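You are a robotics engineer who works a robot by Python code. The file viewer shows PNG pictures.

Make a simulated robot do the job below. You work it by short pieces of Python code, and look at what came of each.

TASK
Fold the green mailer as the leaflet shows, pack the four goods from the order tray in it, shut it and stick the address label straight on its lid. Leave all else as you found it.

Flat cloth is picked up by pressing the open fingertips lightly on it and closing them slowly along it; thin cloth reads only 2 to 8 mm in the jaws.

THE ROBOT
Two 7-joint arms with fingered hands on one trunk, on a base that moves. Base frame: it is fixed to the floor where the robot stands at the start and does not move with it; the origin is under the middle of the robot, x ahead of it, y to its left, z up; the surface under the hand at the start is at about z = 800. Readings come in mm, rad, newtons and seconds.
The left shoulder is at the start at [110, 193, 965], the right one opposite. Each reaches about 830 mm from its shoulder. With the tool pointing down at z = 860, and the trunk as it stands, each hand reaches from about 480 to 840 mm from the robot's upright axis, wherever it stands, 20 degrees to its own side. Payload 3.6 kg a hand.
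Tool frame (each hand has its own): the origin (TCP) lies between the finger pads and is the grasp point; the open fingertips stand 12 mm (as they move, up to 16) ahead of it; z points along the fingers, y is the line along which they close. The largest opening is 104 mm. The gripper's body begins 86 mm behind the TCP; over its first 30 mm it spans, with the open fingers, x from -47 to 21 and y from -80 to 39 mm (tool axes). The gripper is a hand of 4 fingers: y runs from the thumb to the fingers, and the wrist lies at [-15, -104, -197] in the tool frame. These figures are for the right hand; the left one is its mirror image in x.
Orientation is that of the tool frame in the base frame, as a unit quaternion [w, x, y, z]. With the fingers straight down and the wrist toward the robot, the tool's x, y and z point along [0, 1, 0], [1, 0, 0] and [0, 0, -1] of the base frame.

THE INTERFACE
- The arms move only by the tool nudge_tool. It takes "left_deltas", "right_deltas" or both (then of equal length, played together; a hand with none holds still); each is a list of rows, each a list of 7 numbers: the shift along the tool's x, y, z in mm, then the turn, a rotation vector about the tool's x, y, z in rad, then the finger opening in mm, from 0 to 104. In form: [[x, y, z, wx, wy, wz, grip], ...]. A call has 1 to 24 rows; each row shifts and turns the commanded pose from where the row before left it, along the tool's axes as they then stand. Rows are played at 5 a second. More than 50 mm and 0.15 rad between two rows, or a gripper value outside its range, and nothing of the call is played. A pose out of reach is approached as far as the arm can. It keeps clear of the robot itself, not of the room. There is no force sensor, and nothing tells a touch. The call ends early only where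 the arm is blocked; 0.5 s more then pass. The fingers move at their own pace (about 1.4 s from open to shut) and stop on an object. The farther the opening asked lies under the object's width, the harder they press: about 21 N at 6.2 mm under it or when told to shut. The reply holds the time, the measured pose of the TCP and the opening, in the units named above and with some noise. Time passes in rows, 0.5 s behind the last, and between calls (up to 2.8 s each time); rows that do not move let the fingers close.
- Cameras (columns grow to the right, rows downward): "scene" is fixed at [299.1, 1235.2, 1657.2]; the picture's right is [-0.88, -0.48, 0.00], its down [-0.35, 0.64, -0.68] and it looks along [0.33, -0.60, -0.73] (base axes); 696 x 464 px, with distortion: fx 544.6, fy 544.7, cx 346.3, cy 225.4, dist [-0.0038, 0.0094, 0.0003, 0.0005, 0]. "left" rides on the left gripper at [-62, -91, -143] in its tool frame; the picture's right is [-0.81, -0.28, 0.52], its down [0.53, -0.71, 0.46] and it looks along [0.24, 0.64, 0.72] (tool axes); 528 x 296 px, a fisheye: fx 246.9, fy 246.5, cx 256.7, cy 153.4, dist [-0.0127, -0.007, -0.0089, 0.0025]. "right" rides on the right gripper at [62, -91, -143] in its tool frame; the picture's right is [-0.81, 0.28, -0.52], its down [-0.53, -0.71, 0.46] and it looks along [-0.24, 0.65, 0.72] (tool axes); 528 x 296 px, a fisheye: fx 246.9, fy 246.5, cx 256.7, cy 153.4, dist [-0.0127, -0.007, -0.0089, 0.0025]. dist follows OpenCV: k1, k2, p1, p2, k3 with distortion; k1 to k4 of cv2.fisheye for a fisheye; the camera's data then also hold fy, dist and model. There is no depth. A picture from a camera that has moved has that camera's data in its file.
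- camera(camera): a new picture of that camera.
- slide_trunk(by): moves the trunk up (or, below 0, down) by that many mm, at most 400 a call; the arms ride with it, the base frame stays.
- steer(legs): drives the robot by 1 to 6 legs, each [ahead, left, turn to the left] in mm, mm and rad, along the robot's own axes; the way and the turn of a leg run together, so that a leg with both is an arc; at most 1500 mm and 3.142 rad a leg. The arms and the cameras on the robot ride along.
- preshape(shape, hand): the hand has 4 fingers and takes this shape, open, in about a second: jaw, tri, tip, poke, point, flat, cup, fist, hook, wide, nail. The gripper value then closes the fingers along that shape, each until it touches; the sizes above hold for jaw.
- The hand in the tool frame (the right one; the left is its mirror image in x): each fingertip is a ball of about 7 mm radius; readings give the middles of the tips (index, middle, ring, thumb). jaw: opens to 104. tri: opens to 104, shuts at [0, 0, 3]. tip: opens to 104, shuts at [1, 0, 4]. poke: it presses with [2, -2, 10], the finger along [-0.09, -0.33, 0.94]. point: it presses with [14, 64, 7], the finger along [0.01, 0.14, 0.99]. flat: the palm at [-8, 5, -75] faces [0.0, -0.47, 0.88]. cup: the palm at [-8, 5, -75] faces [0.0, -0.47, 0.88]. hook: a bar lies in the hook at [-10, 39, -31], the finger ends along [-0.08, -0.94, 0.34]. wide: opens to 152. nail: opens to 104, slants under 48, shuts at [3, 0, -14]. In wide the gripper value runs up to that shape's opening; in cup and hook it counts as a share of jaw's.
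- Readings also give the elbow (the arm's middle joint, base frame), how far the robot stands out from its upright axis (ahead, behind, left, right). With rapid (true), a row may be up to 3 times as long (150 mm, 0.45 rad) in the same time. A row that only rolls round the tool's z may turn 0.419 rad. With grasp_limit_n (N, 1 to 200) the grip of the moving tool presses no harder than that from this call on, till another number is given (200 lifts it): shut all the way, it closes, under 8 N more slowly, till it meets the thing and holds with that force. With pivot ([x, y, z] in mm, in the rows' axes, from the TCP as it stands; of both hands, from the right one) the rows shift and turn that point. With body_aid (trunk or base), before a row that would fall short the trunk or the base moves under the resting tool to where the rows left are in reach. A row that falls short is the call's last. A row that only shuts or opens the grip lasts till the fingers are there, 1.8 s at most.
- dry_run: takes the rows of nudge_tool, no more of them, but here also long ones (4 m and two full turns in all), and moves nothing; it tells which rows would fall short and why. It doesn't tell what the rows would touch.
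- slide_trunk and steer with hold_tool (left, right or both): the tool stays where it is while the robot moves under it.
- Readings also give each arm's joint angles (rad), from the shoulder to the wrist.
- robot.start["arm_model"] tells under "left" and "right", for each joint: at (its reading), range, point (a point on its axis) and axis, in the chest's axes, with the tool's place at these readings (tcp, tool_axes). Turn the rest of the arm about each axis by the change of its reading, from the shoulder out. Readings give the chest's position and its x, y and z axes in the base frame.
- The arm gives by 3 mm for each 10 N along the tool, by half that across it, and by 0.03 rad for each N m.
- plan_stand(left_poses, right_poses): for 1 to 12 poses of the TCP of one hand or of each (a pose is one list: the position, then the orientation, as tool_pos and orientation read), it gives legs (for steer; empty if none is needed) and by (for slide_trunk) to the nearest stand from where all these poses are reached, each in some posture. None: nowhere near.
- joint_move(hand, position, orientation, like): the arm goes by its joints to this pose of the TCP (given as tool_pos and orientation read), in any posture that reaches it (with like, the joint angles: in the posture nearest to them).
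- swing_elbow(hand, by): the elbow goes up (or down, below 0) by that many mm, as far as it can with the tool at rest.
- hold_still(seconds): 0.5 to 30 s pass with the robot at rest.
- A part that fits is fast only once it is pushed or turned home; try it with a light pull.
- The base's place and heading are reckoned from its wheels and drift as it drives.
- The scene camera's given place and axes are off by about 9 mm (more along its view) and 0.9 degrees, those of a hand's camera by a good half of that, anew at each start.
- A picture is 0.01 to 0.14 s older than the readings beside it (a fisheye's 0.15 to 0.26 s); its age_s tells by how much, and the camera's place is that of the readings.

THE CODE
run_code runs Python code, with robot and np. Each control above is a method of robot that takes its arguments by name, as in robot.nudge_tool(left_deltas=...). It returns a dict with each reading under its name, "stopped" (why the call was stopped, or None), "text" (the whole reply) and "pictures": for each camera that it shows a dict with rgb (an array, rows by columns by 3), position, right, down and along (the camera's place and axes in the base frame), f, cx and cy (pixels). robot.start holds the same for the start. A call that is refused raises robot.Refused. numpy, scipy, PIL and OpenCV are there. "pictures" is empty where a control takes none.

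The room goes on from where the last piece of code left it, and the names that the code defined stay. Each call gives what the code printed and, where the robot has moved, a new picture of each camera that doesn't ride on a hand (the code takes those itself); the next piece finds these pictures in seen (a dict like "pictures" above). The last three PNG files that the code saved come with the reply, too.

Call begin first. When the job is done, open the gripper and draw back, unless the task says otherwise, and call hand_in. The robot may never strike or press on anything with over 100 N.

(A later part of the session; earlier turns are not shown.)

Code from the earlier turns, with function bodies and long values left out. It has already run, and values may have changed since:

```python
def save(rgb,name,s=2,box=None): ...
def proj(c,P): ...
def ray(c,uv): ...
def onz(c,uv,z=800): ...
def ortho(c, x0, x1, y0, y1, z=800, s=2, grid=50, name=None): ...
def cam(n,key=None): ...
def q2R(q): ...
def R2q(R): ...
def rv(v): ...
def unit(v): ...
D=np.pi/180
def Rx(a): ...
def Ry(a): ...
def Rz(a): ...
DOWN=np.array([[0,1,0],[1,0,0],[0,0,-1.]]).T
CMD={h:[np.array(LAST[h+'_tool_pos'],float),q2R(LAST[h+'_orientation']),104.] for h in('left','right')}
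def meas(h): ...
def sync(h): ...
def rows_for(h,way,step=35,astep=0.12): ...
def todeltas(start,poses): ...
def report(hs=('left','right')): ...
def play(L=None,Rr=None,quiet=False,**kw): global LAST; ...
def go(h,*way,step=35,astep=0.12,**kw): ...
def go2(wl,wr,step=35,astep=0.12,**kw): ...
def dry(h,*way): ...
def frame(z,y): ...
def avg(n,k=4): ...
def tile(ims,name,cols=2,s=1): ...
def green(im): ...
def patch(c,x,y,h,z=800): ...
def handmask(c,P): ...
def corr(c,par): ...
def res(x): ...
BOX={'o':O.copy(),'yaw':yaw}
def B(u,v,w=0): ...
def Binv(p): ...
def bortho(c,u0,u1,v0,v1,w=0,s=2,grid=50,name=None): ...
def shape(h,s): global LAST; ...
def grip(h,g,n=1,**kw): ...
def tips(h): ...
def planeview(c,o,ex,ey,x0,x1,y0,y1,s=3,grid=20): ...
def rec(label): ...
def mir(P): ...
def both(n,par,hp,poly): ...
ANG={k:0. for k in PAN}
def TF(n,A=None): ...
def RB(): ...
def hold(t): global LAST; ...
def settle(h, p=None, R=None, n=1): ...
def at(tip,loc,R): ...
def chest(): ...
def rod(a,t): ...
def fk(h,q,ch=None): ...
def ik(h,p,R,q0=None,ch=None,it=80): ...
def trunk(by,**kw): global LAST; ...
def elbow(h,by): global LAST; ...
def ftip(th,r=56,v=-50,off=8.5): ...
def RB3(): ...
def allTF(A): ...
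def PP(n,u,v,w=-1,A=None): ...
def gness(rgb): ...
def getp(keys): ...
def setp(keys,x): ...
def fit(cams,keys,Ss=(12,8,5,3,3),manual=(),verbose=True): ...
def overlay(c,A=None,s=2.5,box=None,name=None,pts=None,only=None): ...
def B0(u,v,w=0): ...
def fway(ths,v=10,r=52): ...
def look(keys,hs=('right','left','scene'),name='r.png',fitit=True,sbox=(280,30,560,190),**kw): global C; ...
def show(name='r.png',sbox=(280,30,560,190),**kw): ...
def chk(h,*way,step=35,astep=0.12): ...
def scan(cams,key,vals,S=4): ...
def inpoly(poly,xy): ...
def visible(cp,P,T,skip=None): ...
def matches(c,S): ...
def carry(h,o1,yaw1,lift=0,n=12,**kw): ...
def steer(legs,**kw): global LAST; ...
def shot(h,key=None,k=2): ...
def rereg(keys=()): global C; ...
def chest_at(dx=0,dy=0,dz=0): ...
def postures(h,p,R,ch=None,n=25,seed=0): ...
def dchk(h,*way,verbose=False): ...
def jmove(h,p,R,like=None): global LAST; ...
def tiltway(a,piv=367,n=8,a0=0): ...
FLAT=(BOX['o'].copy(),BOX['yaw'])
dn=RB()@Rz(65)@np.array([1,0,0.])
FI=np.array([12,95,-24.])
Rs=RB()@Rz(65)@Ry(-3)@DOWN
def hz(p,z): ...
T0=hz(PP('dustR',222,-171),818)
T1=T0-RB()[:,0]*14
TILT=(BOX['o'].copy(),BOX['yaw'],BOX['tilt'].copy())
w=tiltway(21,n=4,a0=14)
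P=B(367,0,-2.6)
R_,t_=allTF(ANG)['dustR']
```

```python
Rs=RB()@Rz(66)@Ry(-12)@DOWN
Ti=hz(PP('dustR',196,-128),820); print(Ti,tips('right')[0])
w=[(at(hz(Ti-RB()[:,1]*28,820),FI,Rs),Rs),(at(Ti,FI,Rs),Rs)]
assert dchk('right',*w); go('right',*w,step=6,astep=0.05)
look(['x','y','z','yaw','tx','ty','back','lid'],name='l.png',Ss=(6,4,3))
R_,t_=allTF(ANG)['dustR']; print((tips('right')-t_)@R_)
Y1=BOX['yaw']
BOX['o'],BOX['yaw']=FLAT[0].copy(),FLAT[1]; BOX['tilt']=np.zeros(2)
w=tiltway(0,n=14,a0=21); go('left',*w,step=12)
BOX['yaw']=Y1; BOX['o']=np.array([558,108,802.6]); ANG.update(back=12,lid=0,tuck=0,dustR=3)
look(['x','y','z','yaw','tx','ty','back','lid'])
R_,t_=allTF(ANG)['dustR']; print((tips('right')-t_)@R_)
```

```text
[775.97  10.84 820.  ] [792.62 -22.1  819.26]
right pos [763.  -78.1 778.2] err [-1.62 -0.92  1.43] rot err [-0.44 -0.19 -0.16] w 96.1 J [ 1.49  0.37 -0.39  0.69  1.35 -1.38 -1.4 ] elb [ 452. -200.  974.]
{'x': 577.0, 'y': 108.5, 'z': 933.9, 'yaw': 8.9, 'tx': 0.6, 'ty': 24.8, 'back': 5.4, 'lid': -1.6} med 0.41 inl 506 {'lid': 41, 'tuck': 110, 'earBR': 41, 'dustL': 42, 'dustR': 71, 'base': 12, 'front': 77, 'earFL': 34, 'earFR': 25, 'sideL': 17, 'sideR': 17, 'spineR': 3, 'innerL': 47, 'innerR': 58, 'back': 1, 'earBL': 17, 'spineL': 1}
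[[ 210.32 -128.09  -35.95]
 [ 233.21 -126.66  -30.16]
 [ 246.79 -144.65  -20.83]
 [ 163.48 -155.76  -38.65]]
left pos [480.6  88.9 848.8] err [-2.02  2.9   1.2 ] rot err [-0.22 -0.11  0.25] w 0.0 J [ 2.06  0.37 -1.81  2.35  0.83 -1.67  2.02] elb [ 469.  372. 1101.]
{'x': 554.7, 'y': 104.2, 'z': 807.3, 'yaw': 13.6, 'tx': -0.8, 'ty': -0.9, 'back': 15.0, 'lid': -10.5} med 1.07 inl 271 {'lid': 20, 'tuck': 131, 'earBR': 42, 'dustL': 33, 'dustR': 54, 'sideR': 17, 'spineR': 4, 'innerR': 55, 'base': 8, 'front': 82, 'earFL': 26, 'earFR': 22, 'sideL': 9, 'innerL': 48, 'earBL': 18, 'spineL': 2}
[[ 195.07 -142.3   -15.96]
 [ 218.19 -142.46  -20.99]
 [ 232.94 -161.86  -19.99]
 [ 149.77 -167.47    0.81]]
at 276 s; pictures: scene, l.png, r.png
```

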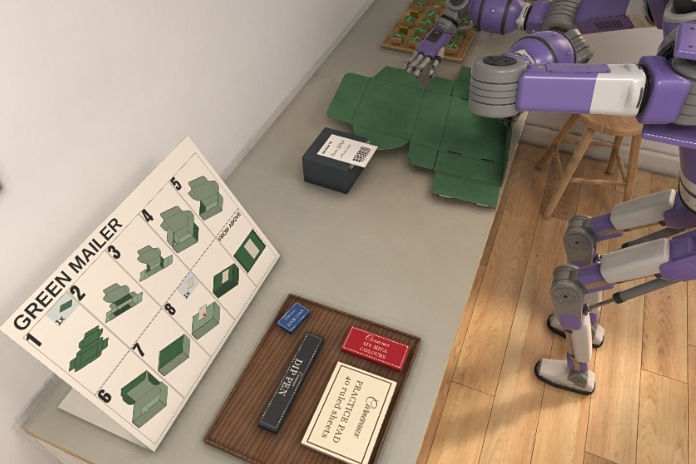

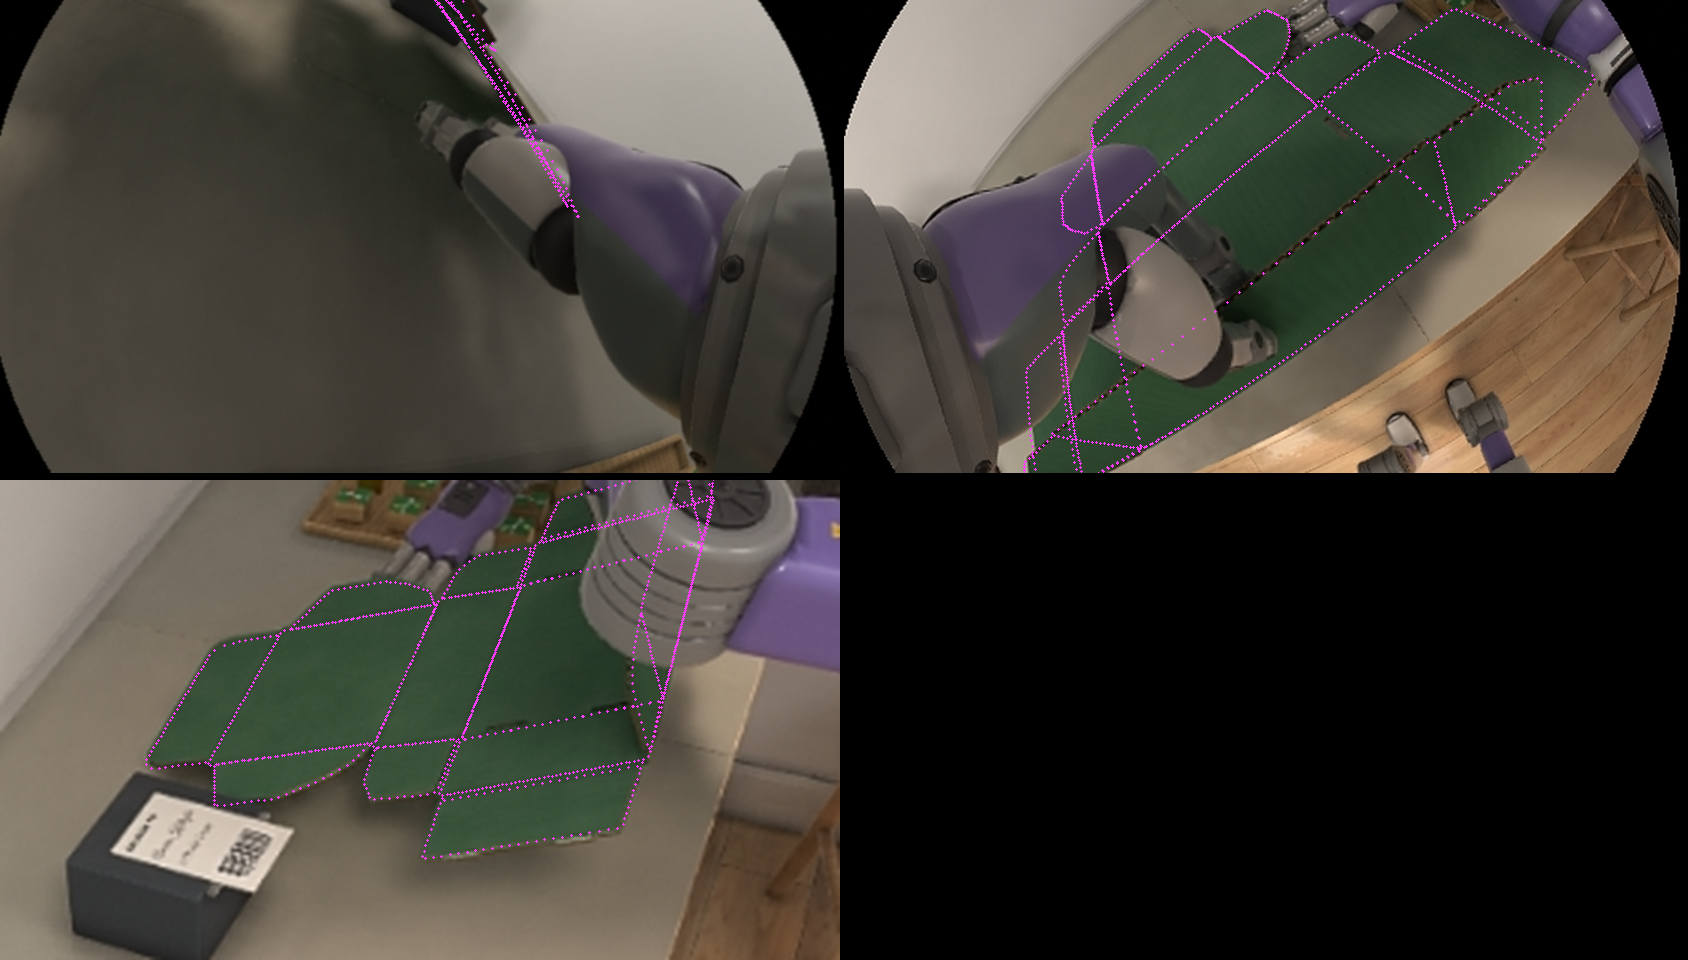

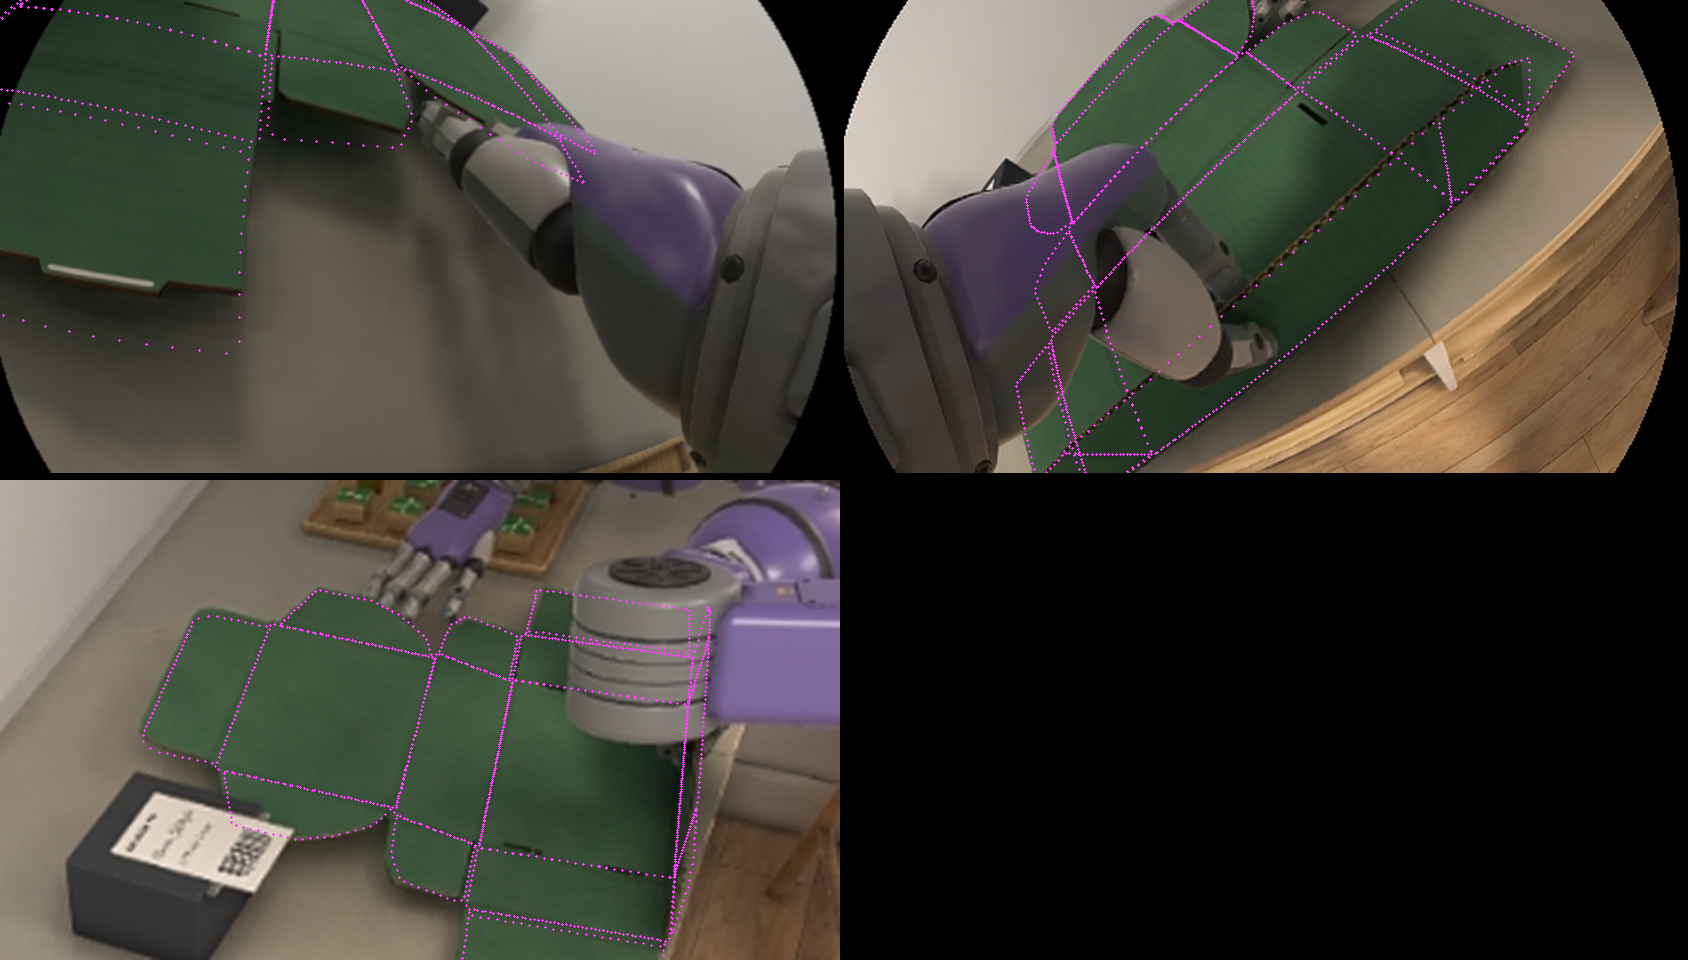

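```python
BOX['tilt']=np.array([-1,-6.]); BOX['o'][2]=811; ANG.update(back=1,lid=0,tuck=0,dustR=3)
fit(list(C.values()),['x','y','z','yaw','tx','ty','back','lid','dustR'],Ss=(10,6,4,3,3)); show('l.png')
R_,t_=allTF(ANG)['dustR']; print((tips('right')-t_)@R_)
grip('left',50,2,grasp_limit_n=200)
go('left',(CMD['left'][0]+[0,0,60],None),step=20,quiet=True); sync('left')
look(['x','y','z','yaw','tx','ty','back','lid','dustR'])
R_,t_=allTF(ANG)['dustR']; print((tips('right')-t_)@R_)
```

```text
{'x': 556.3, 'y': 101.4, 'z': 803.8, 'yaw': 13.6, 'tx': -0.9, 'ty': -0.0, 'back': 19.8, 'lid': -14.3, 'dustR': -1.0} med 0.98 inl 287 {'lid': 20, 'tuck': 132, 'earBR': 43, 'dustL': 32, 'dustR': 52, 'sideR': 16, 'innerR': 48, 'base': 5, 'front': 85, 'earFL': 26, 'earFR': 24, 'sideL': 10, 'spineR': 2, 'innerL': 48, 'earBL': 18, 'spineL': 2}
[[ 195.63 -140.22  -14.11]
 [ 218.73 -140.71  -19.18]
 [ 233.49 -160.01  -16.93]
 [ 150.38 -164.21    4.46]]
{'x': 553.9, 'y': 115.7, 'z': 818.4, 'yaw': 14.0, 'tx': -2.7, 'ty': 2.0, 'back': 7.5, 'lid': -3.1, 'dustR': 2.8} med 0.46 inl 446 {'lid': 18, 'tuck': 116, 'earBR': 55, 'dustL': 28, 'dustR': 73, 'innerR': 73, 'base': 22, 'front': 82, 'earFL': 20, 'earFR': 25, 'sideL': 9, 'sideR': 16, 'spineL': 3, 'spineR': 3, 'innerL': 67, 'earBL': 18}
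[[ 189.42 -154.26  -14.78]
 [ 211.82 -155.69  -19.98]
 [ 227.17 -174.3   -17.42]
 [ 142.93 -179.19   -1.22]]
at 279 s; pictures: scene, l.png, r.png
```

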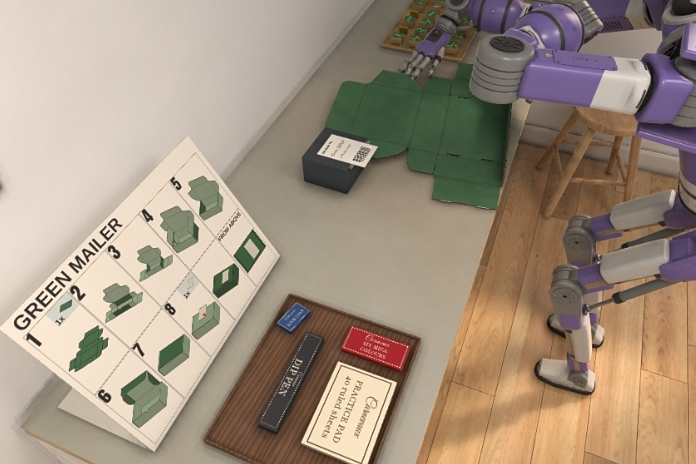

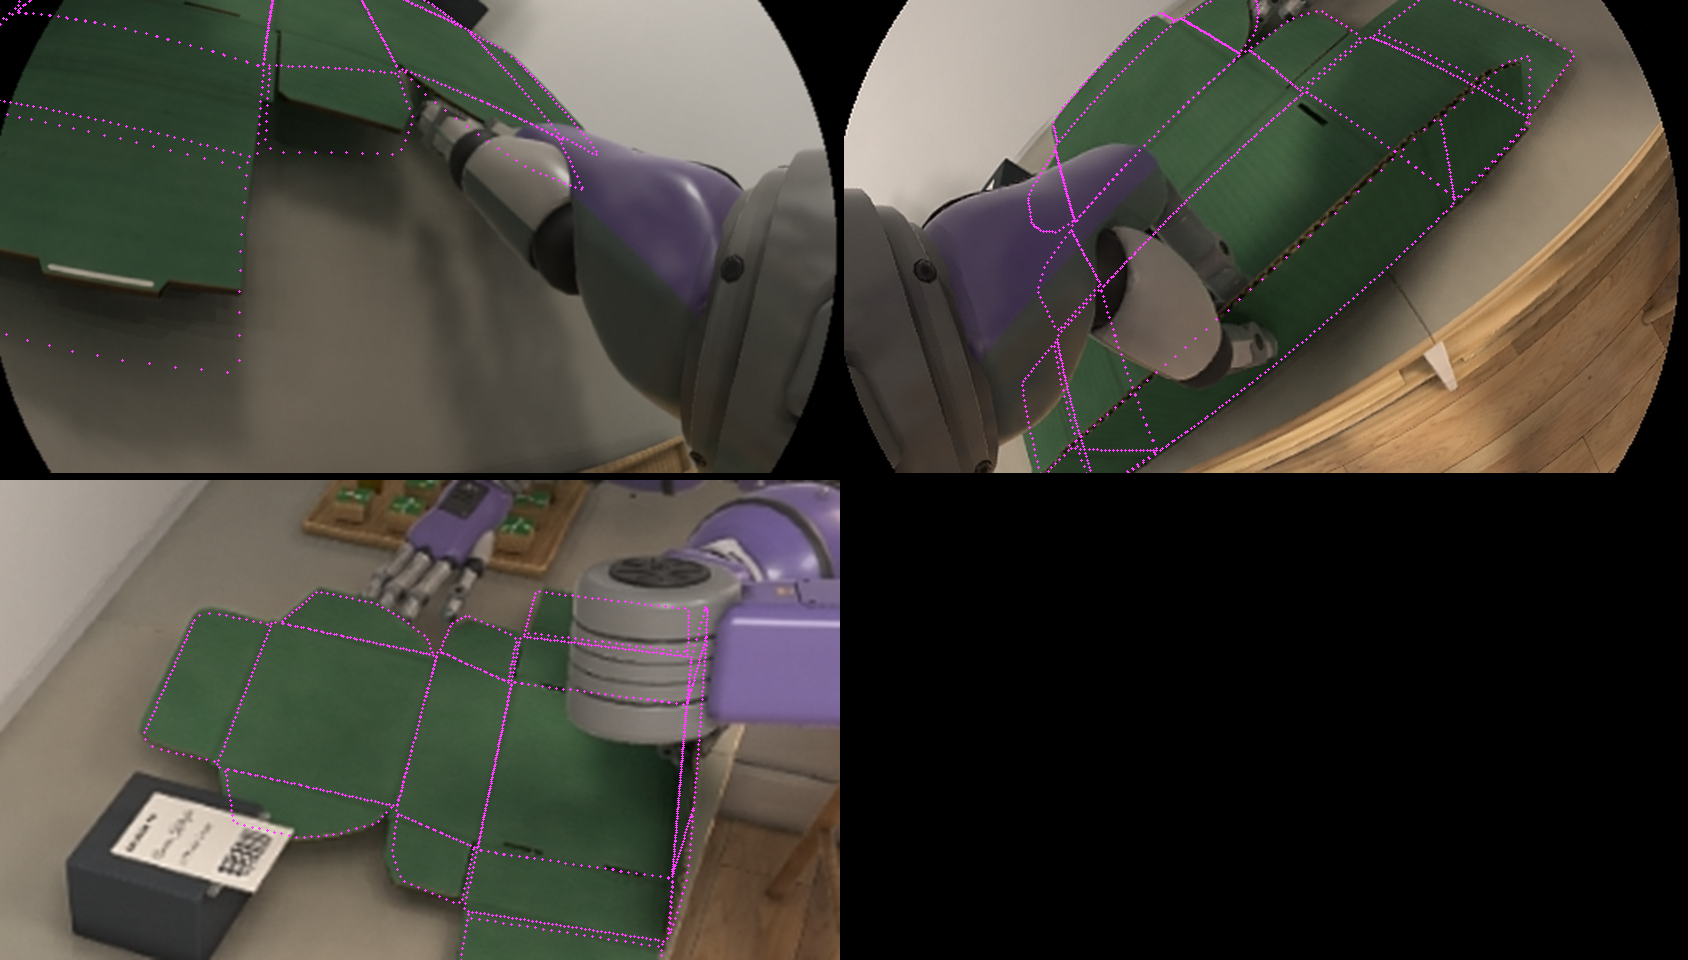

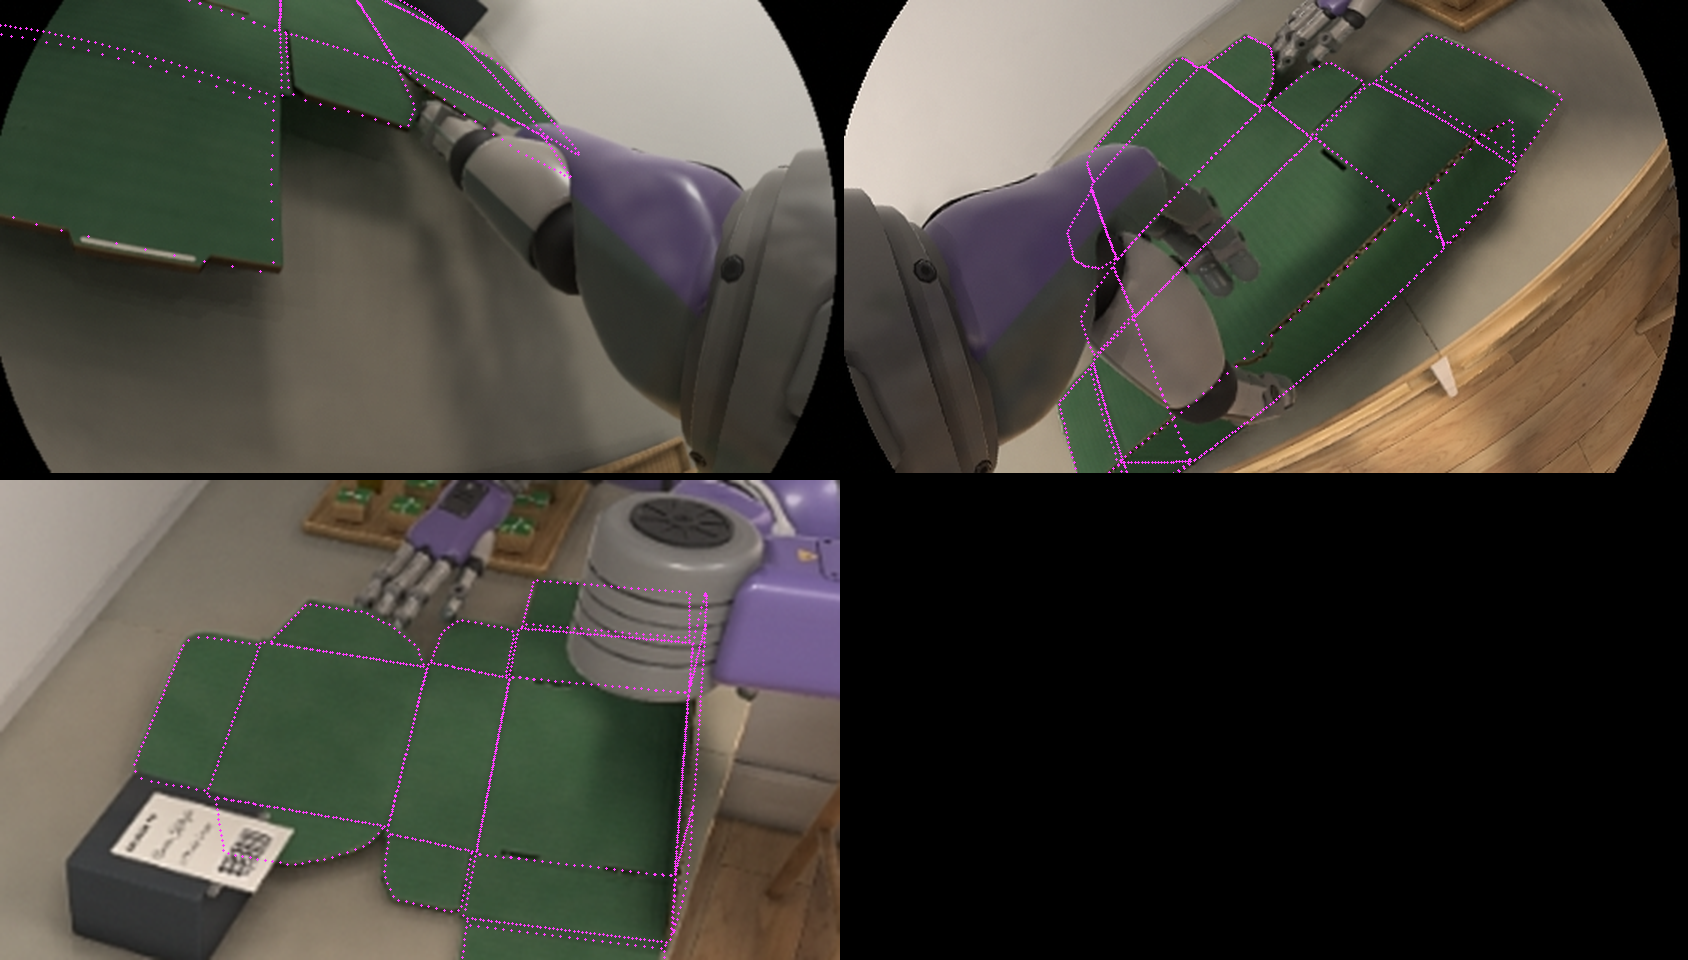

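```python
BOX['tilt']=np.zeros(2); BOX['o'][2]=802.6
RL=RB()@Rz(-78)@DOWN
w=[(B(-40,0,125),RB()@Rz(-30)@DOWN,90),(B(25,-10,110),RL),(B(30,-10,45),RL)]
assert dchk('left',*w,(B(30,-10,6),RL))
go('left',*w,quiet=True); settle('left'); go('left',(B(30,-10,5),RL),step=6); print(Binv(tips('left')))
ANG.update(back=14,lid=-3,dustR=4)
look(['x','y','yaw','back','lid','dustR'],Ss=(8,5,3,3))
R_,t_=allTF(ANG)['dustR']; print((tips('right')-t_)@R_)
```

```text
left pos [586.2 111.1 812.5] err [ 0.8  -2.18  4.9 ] rot err [-0.45 -0.58 -0.39] w 89.3 J [ 2.    0.69 -1.8   1.89  1.32 -0.65  0.1 ] elb [ 423.  459. 1087.]
[[ 34.73 -64.82   6.07]
 [ 52.71 -61.93   7.48]
 [ 68.11 -57.93   9.16]
 [ 19.47  39.75   5.99]]
{'x': 557.7, 'y': 112.3, 'yaw': 14.8, 'back': 4.6, 'lid': -0.9, 'dustR': 21.0} med 0.59 inl 237 {'back': 1, 'lid': 19, 'tuck': 78, 'earBR': 42, 'dustL': 30, 'dustR': 38, 'sideR': 5, 'spineR': 2, 'innerR': 65, 'earFR': 5, 'earFL': 7, 'earBL': 19, 'sideL': 6, 'spineL': 2, 'innerL': 42}
[[ 183.42 -153.48   -9.31]
 [ 208.52 -155.09  -14.94]
 [ 222.78 -172.9   -18.41]
 [ 138.94 -181.92   -1.91]]
at 285 s; pictures: scene, r.png
```

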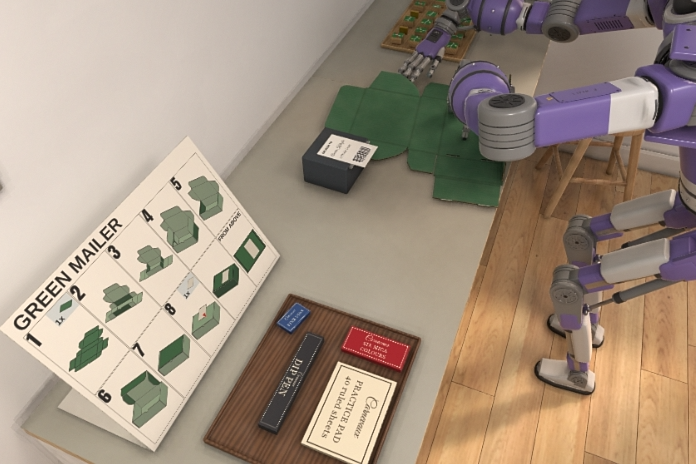

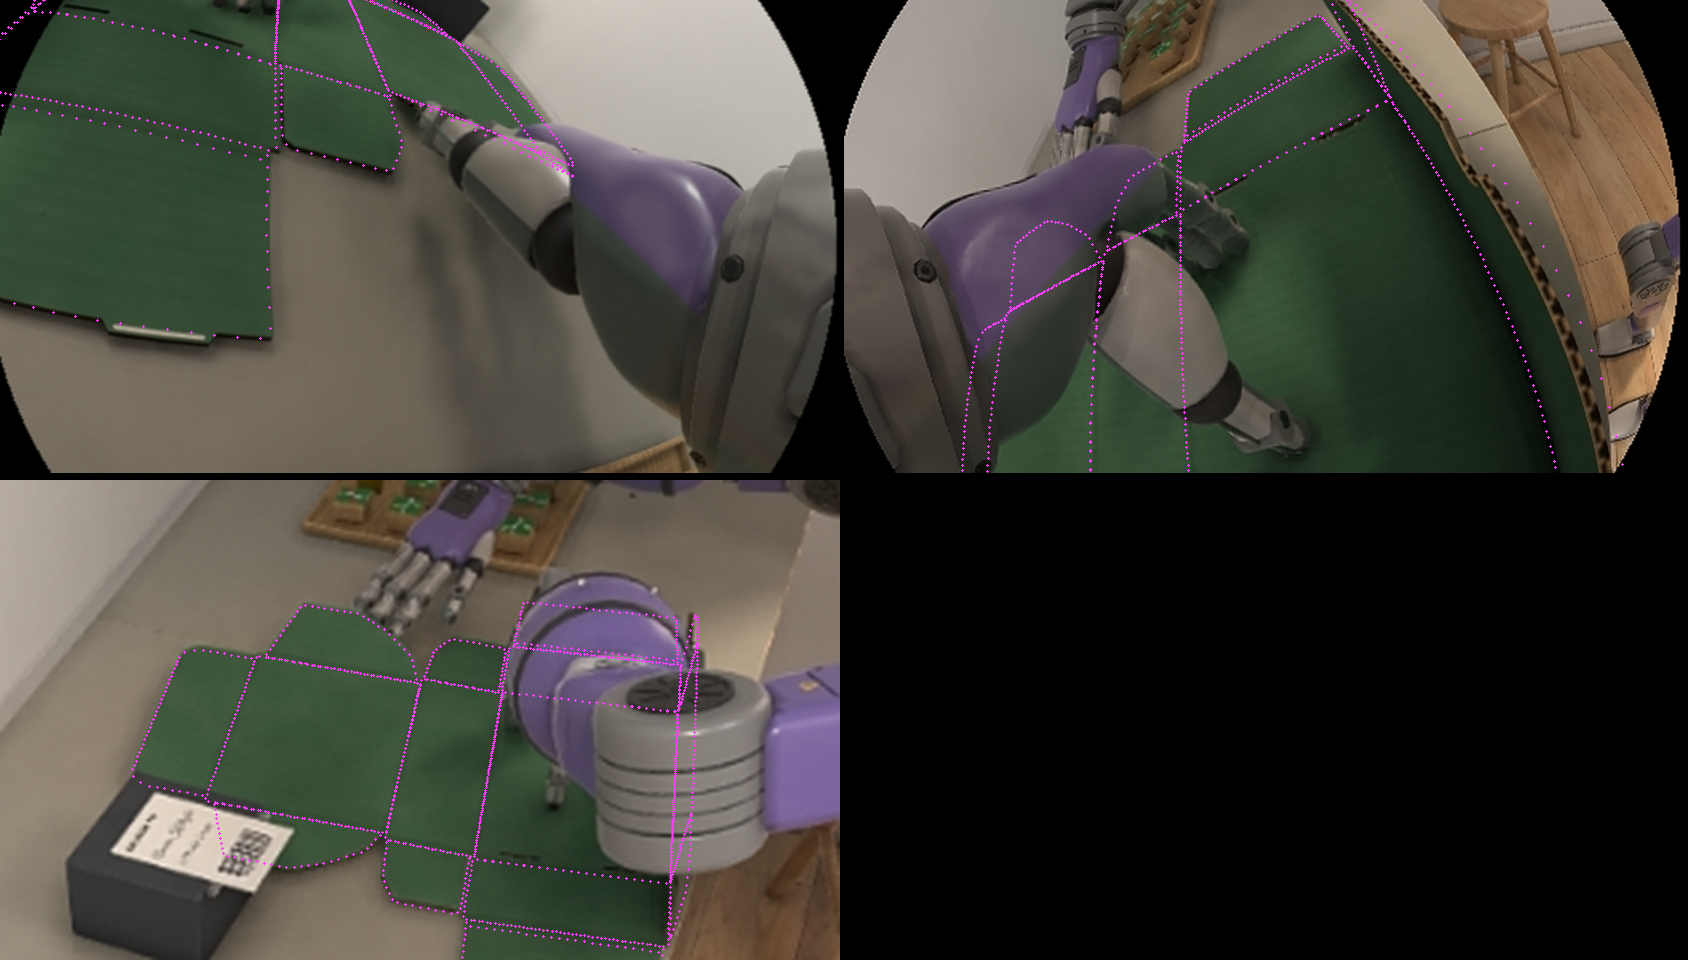

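```python
print(Binv(tips('right')))
Rs=RB()@Rz(70)@Ry(-12)@DOWN
w=[(at(B(195,-135,14),FI,Rs),Rs)]
assert dchk('right',*w,(at(B(200,-90,12),FI,Rs),Rs))
go('right',*w,step=5,astep=0.04); print(Binv(tips('right')))
look(['x','y','yaw','back','lid','dustR'],Ss=(8,5,3,3))
R_,t_=allTF(ANG)['lid']; print((tips('right')-t_)@R_)
```

```text
[[ 182.57 -153.43   15.5 ]
 [ 207.92 -156.95   12.45]
 [ 221.94 -174.83   16.52]
 [ 137.08 -177.32   29.74]]
right 4 rows: right hand would fall short: row 2 (row 2: the arm is stretched; short by 16.0 mm and 0.087 rad; the last pose is in reach with the trunk moved by -50.0 mm; with body_aid the robot looks for a place from which the rows are in reach)
Traceback (most recent call last):
  File "code53", line 5, in <module>
    assert dchk('right',*w,(at(B(200,-90,12),FI,Rs),Rs))
           ~~~~^^^^^^^^^^^^^^^^^^^^^^^^^^^^^^^^^^^^^^^^^
AssertionError
at 285 s; pictures: scene
```

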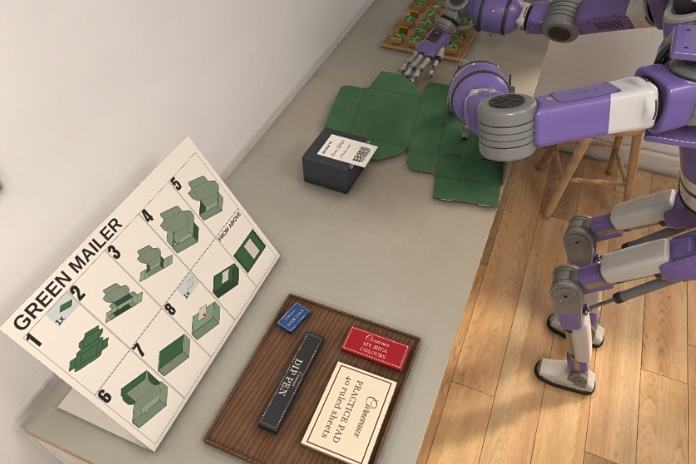

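```python
Rs=RB()@Rz(58)@Ry(-14)@DOWN
w=[(at(B(186,-132,13),FI,Rs),Rs)]
assert dchk('right',*w,(at(B(188,-98,11),FI,Rs),Rs))
go('right',*w,step=5,astep=0.04); print(Binv(tips('right')))
look(['x','y','yaw','back','lid','dustR'],Ss=(8,5,3,3),name='l.png')
go('right',(at(B(188,-114,11),FI,Rs),Rs),step=5,astep=0.04); print(Binv(tips('right')))
look(['x','y','yaw','back','lid','dustR'],Ss=(8,5,3,3))
R_,t_=allTF(ANG)['lid']; print((tips('right')-t_)@R_)
```

```text
right pos [755.9 -55.  769. ] err [-1.43 -1.24 -0.33] rot err [ 0.03 -0.19 -0.25] w 95.9 J [ 1.4   0.38 -0.41  0.83  1.4  -1.3  -1.31] elb [ 436. -204.  950.]
[[ 185.55 -133.36   13.04]
 [ 208.67 -134.58   11.6 ]
 [ 223.32 -155.01   14.04]
 [ 138.14 -154.65   25.28]]
{'x': 559.8, 'y': 113.0, 'yaw': 14.7, 'back': 6.1, 'lid': -3.4, 'dustR': 34.2} med 1.11 inl 170 {'back': 1, 'lid': 14, 'tuck': 74, 'earBR': 44, 'dustL': 32, 'dustR': 35, 'sideR': 4, 'spineR': 2, 'innerR': 60, 'front': 29, 'earFR': 5, 'earFL': 9, 'earBL': 20, 'sideL': 6, 'spineL': 2, 'innerL': 42}
right pos [755.2 -39.5 766.8] err [-1.43 -3.96 -0.53] rot err [-0.15  0.11 -0.56] w 95.9 J [ 1.39  0.36 -0.42  0.85  1.38 -1.28 -1.27] elb [ 435. -202.  947.]
[[ 188.01 -118.34    9.05]
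 [ 211.97 -120.35    8.89]
 [ 225.27 -139.89   11.3 ]
 [ 140.16 -139.21   23.04]]
{'x': 559.5, 'y': 116.3, 'yaw': 14.4, 'back': 5.9, 'lid': -1.9, 'dustR': 47.0} med 1.2 inl 167 {'lid': 12, 'tuck': 74, 'earBR': 44, 'dustL': 32, 'sideR': 3, 'spineR': 2, 'innerR': 53, 'front': 27, 'earFR': 6, 'earFL': 10, 'earBL': 19, 'dustR': 33, 'sideL': 5, 'spineL': 2, 'innerL': 40}
[[ 188.66 -120.47   -1.25]
 [ 212.56 -122.34   -3.11]
 [ 226.11 -141.8    -1.65]
 [ 142.04 -141.62   16.09]]
at 288 s; pictures: scene, l.png, r.png
```

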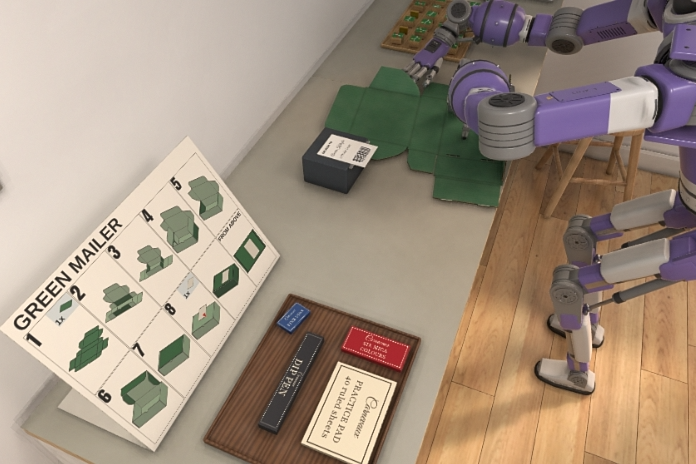

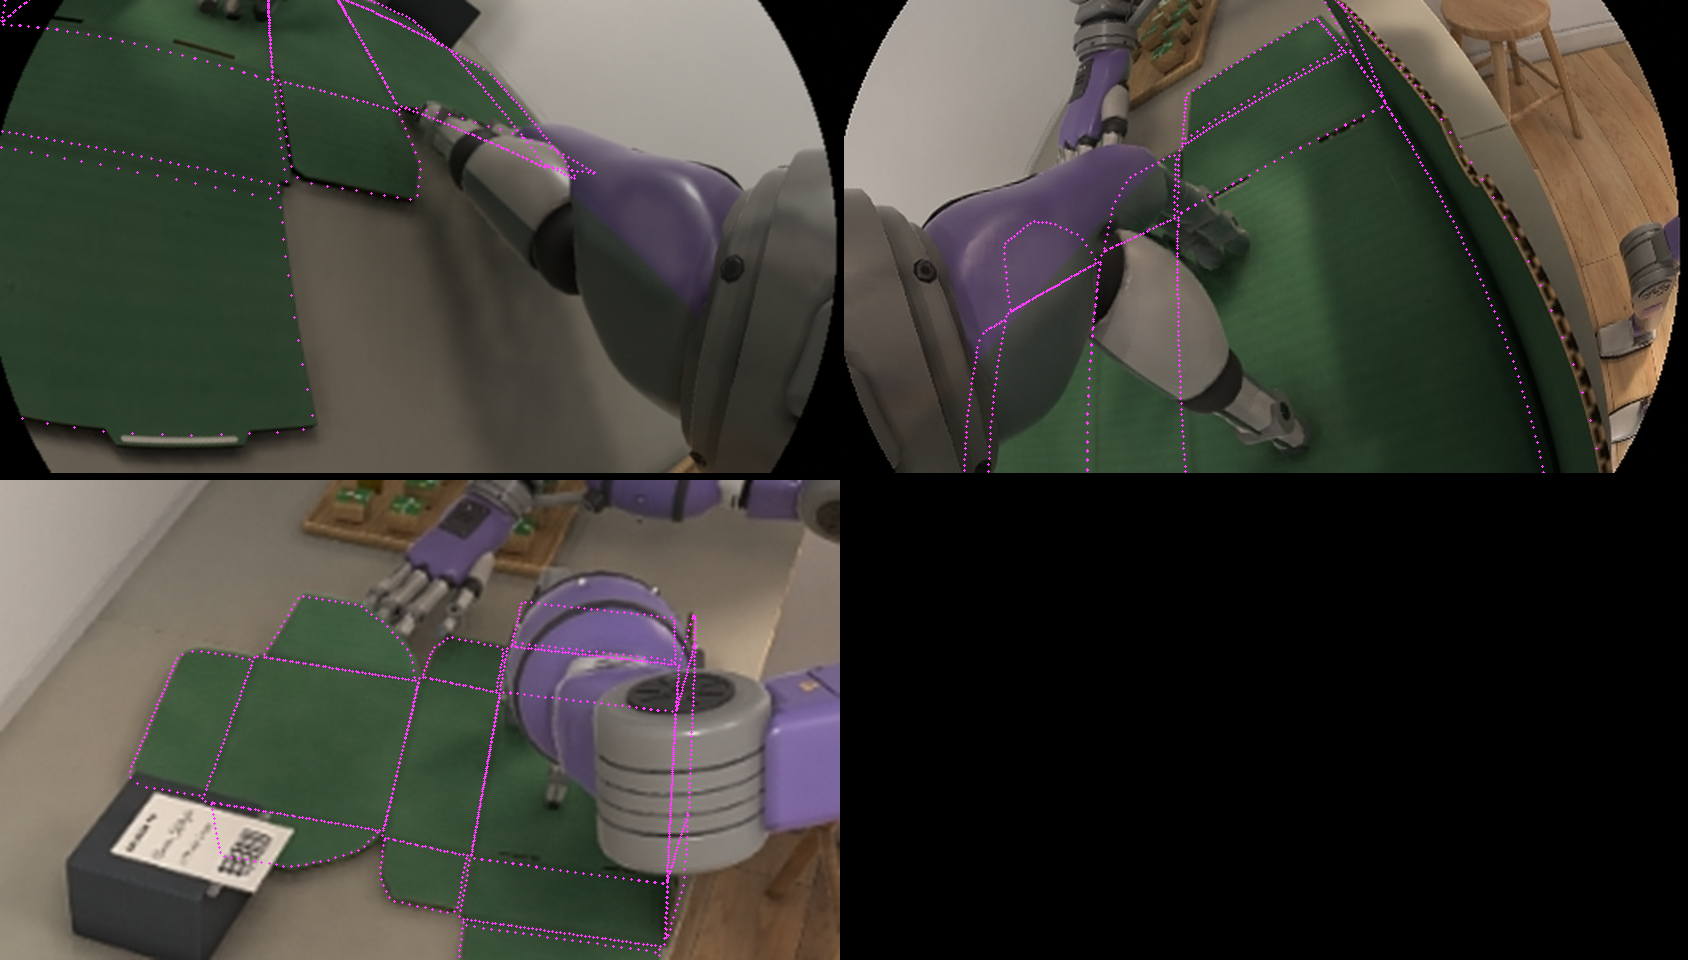

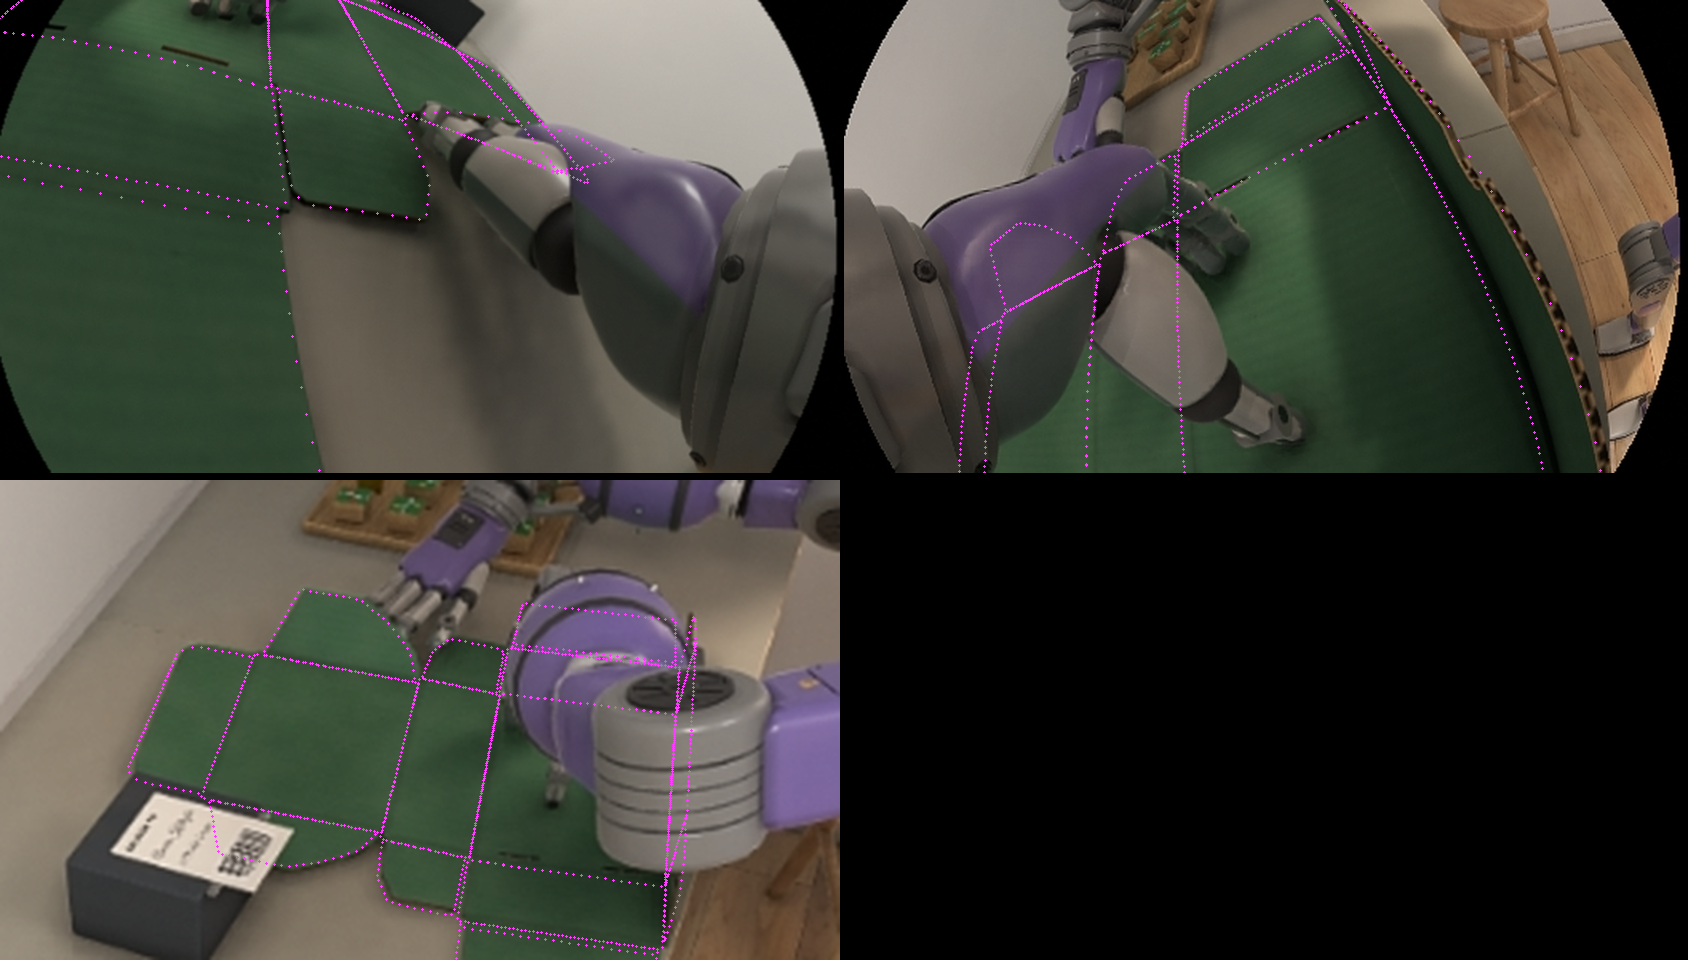

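```python
go('right',(at(B(184,-150,15),FI,Rs),Rs),(at(B(175,-195,22),FI,Rs),Rs),(at(B(150,-200,130),FI,Rs),Rs),step=12)
go('left',(CMD['left'][0]+[0,0,30],None),step=10,quiet=True); sync('left'); go('left',(B(10,0,115),None),(B(-50,10,125),RB()@Rz(-30)@DOWN,50),quiet=True)
shape('right','jaw'); hold(0.7); sync('right')
ANG.update(back=0,lid=0,dustR=20)
look(['x','y','yaw','front','back','dustR'],Ss=(8,5,3,3))
def sup(th,yaw=75,tilt=0):
    # right hand, fingers pointing to the left, pads facing the outside of a lid at angle th
    R=np.stack([[1,0,0],[0,0,-1],[0,1,0]],1).astype(float)
    return RB()@Ry(-th)@Rz(yaw-90)@R@Rx(tilt)
print(sup(0,90)); 
TJ=np.array([6,58,3.])
for th,yw in((0,70),(0,80),(45,80),(80,90)):
    R=sup(th,yw); p=at(B(77+130*np.cos(th*D),-90,10+130*np.sin(th*D)),TJ,R); o=postures('right',p,R,n=12)
    print(th,yw,len(o),[(round(m,2),q.round(1).tolist(),e.round().tolist()) for m,q,e in o[:2]])
```

```text
right pos [ 738.7 -126.4  887. ] err [-1.81 -0.14  0.67] rot err [-0.3  -0.14 -0.25] w 0.0 J [ 1.46  0.57 -0.32  1.07  1.46 -1.54 -1.11] elb [ 430. -260.  983.]
{'x': 558.5, 'y': 111.4, 'yaw': 14.9, 'front': 92.8, 'back': -0.3, 'dustR': 20.7} med 0.47 inl 510 {'front': 91, 'back': 3, 'lid': 14, 'tuck': 71, 'earFR': 46, 'earBL': 55, 'earBR': 58, 'dustL': 58, 'dustR': 87, 'sideL': 13, 'sideR': 19, 'spineL': 4, 'spineR': 4, 'innerL': 60, 'innerR': 106, 'base': 28, 'earFL': 20}
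[[ 0.97  0.   -0.26]
 [ 0.26  0.    0.97]
 [ 0.   -1.    0.  ]]
0 70 9 [(np.float64(0.83), [1.7, 0.4, -1.1, 0.9, -1.2, 1.2, -1.3], [468.0, -205.0, 1003.0]), (np.float64(0.74), [1.6, 0.4, -0.8, 0.9, -1.4, 1.3, -1.3], [462.0, -192.0, 983.0])]
0 80 9 [(np.float64(0.22), [1.8, 0.2, -0.8, 0.3, -1.4, 1.5, -1.7], [495.0, -125.0, 1039.0]), (np.float64(0.22), [1.7, 0.1, 0.0, 0.3, -2.2, 1.6, -1.7], [495.0, -118.0, 1037.0])]
45 80 10 [(np.float64(1.0), [1.3, 0.7, -0.7, 1.5, -1.2, 0.8, -1.8], [389.0, -290.0, 954.0]), (np.float64(0.96), [1.6, 0.8, -1.2, 1.5, -0.8, 0.6, -2.0], [404.0, -315.0, 1012.0])]
80 90 11 [(np.float64(0.61), [1.0, 0.9, -0.7, 1.8, 2.3, -0.6, 0.4], [323.0, -335.0, 945.0]), (np.float64(0.56), [0.8, 0.3, 0.1, 1.8, -1.6, 1.2, -2.4], [303.0, -191.0, 839.0])]
at 298 s; pictures: scene, r.png
```

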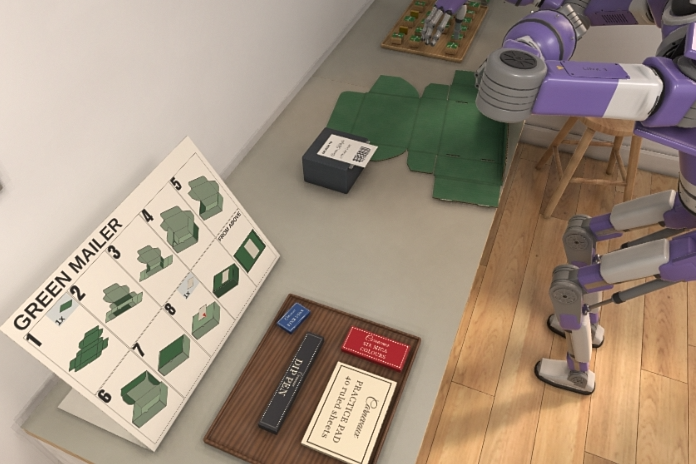

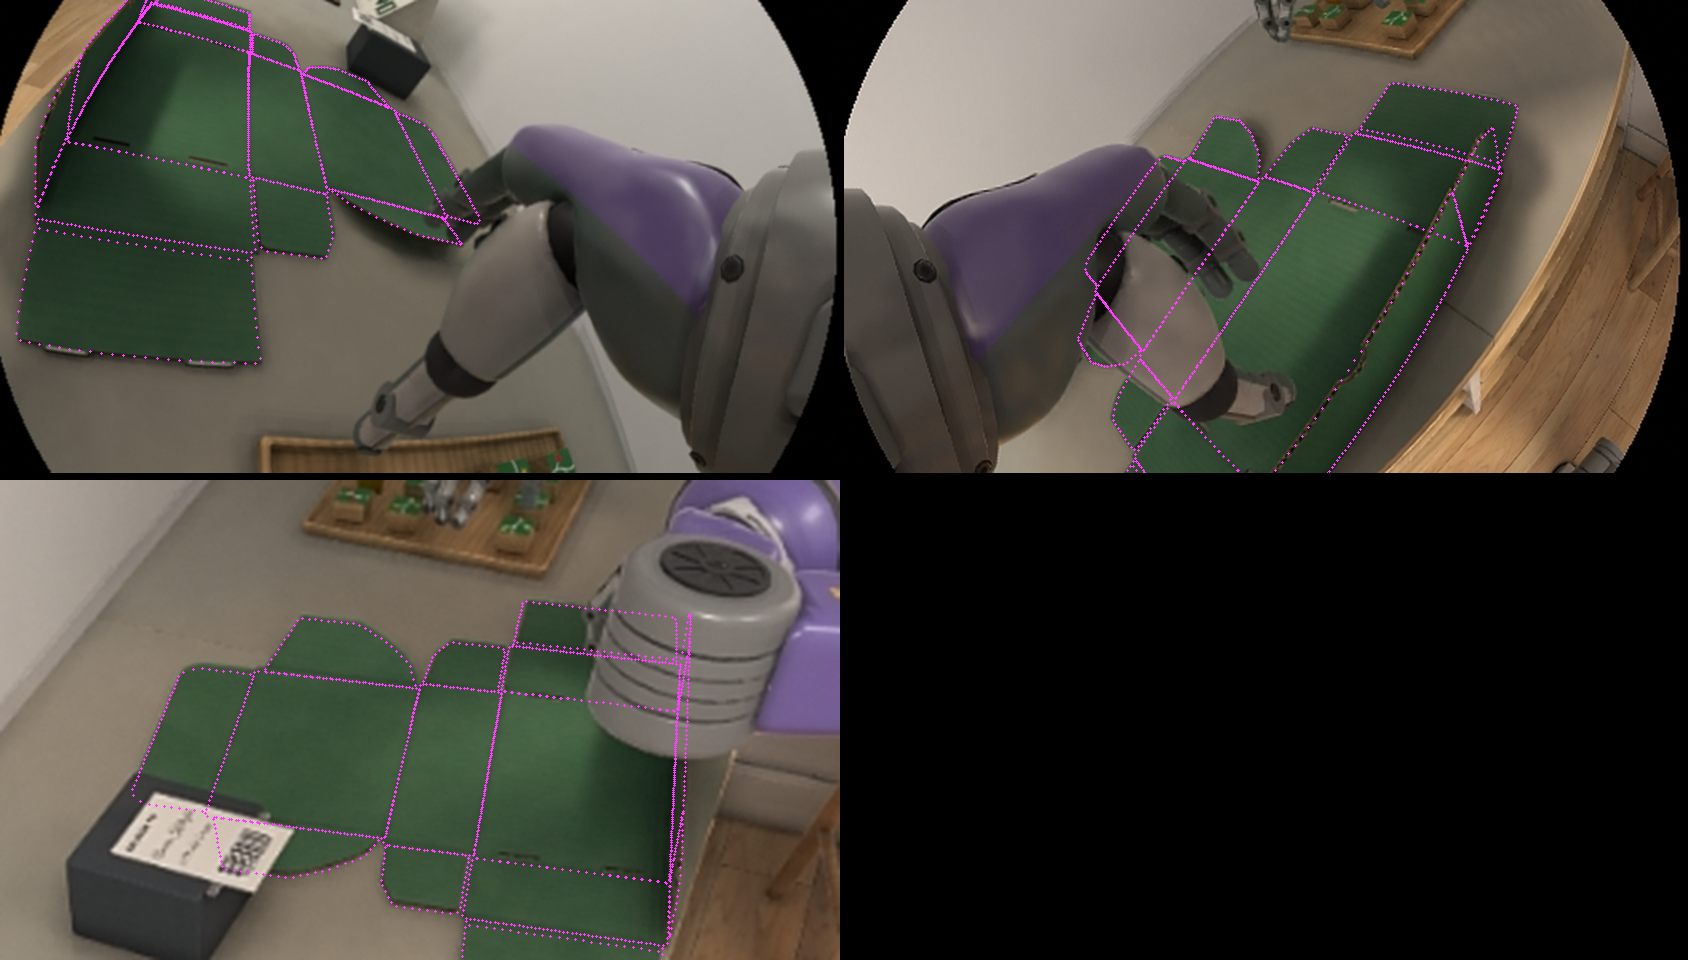

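```python
RP=RB()@Ry(4)@DOWN
way=[(B(-72,-10,105),RB()@Rz(-5)@Ry(4)@DOWN,50),(B(-76,-10,90),RP,50),(B(-76,-10,45),RP,50)]
sync('left'); assert dchk('left',*way)
go('left',*way,step=25,quiet=True); settle('left')
grip('left',0,2,grasp_limit_n=20)
carry('left',np.array([570,102,802.6]),1.0,n=10,quiet=True)
look(['x','y','yaw','front'],name='l.png')
Rh=sup(45,60)
pt=np.array([700,-110,1060.])
go('right',(pt,None,104))
q,e,a,pts=ik('right',pt,Rh,[1.7,0.7,-1.1,1.4,-1.0,0.8,-1.6]); print(q,e,a,pts[3])
print(dchk('right',(pt,Rh),verbose=True))
```

```text
{'x': 563.6, 'y': 116.2, 'yaw': 12.9, 'front': 93.5} med 0.73 inl 527 {'front': 108, 'back': 4, 'lid': 13, 'tuck': 105, 'earFR': 46, 'earBL': 40, 'earBR': 58, 'dustL': 45, 'dustR': 84, 'sideL': 16, 'sideR': 20, 'spineL': 3, 'spineR': 5, 'innerL': 68, 'innerR': 101, 'base': 35, 'earFL': 24}
right pos [ 699.8 -108.6 1062. ] err [-0.2  1.4  2. ] rot err [0. 0. 0.] w 103.4 J [ 1.69  0.62 -0.3   1.33  1.54 -1.75 -0.71] elb [ 447. -275. 1045.]
[ 1.28  1.2  -0.74  1.68 -0.61  0.63 -1.92] 0.021211059229095483 0.0024202554923957505 [ 311.54 -390.25 1043.47]
right 21 rows: every row is in reach
True
at 306 s; pictures: scene, l.png
```

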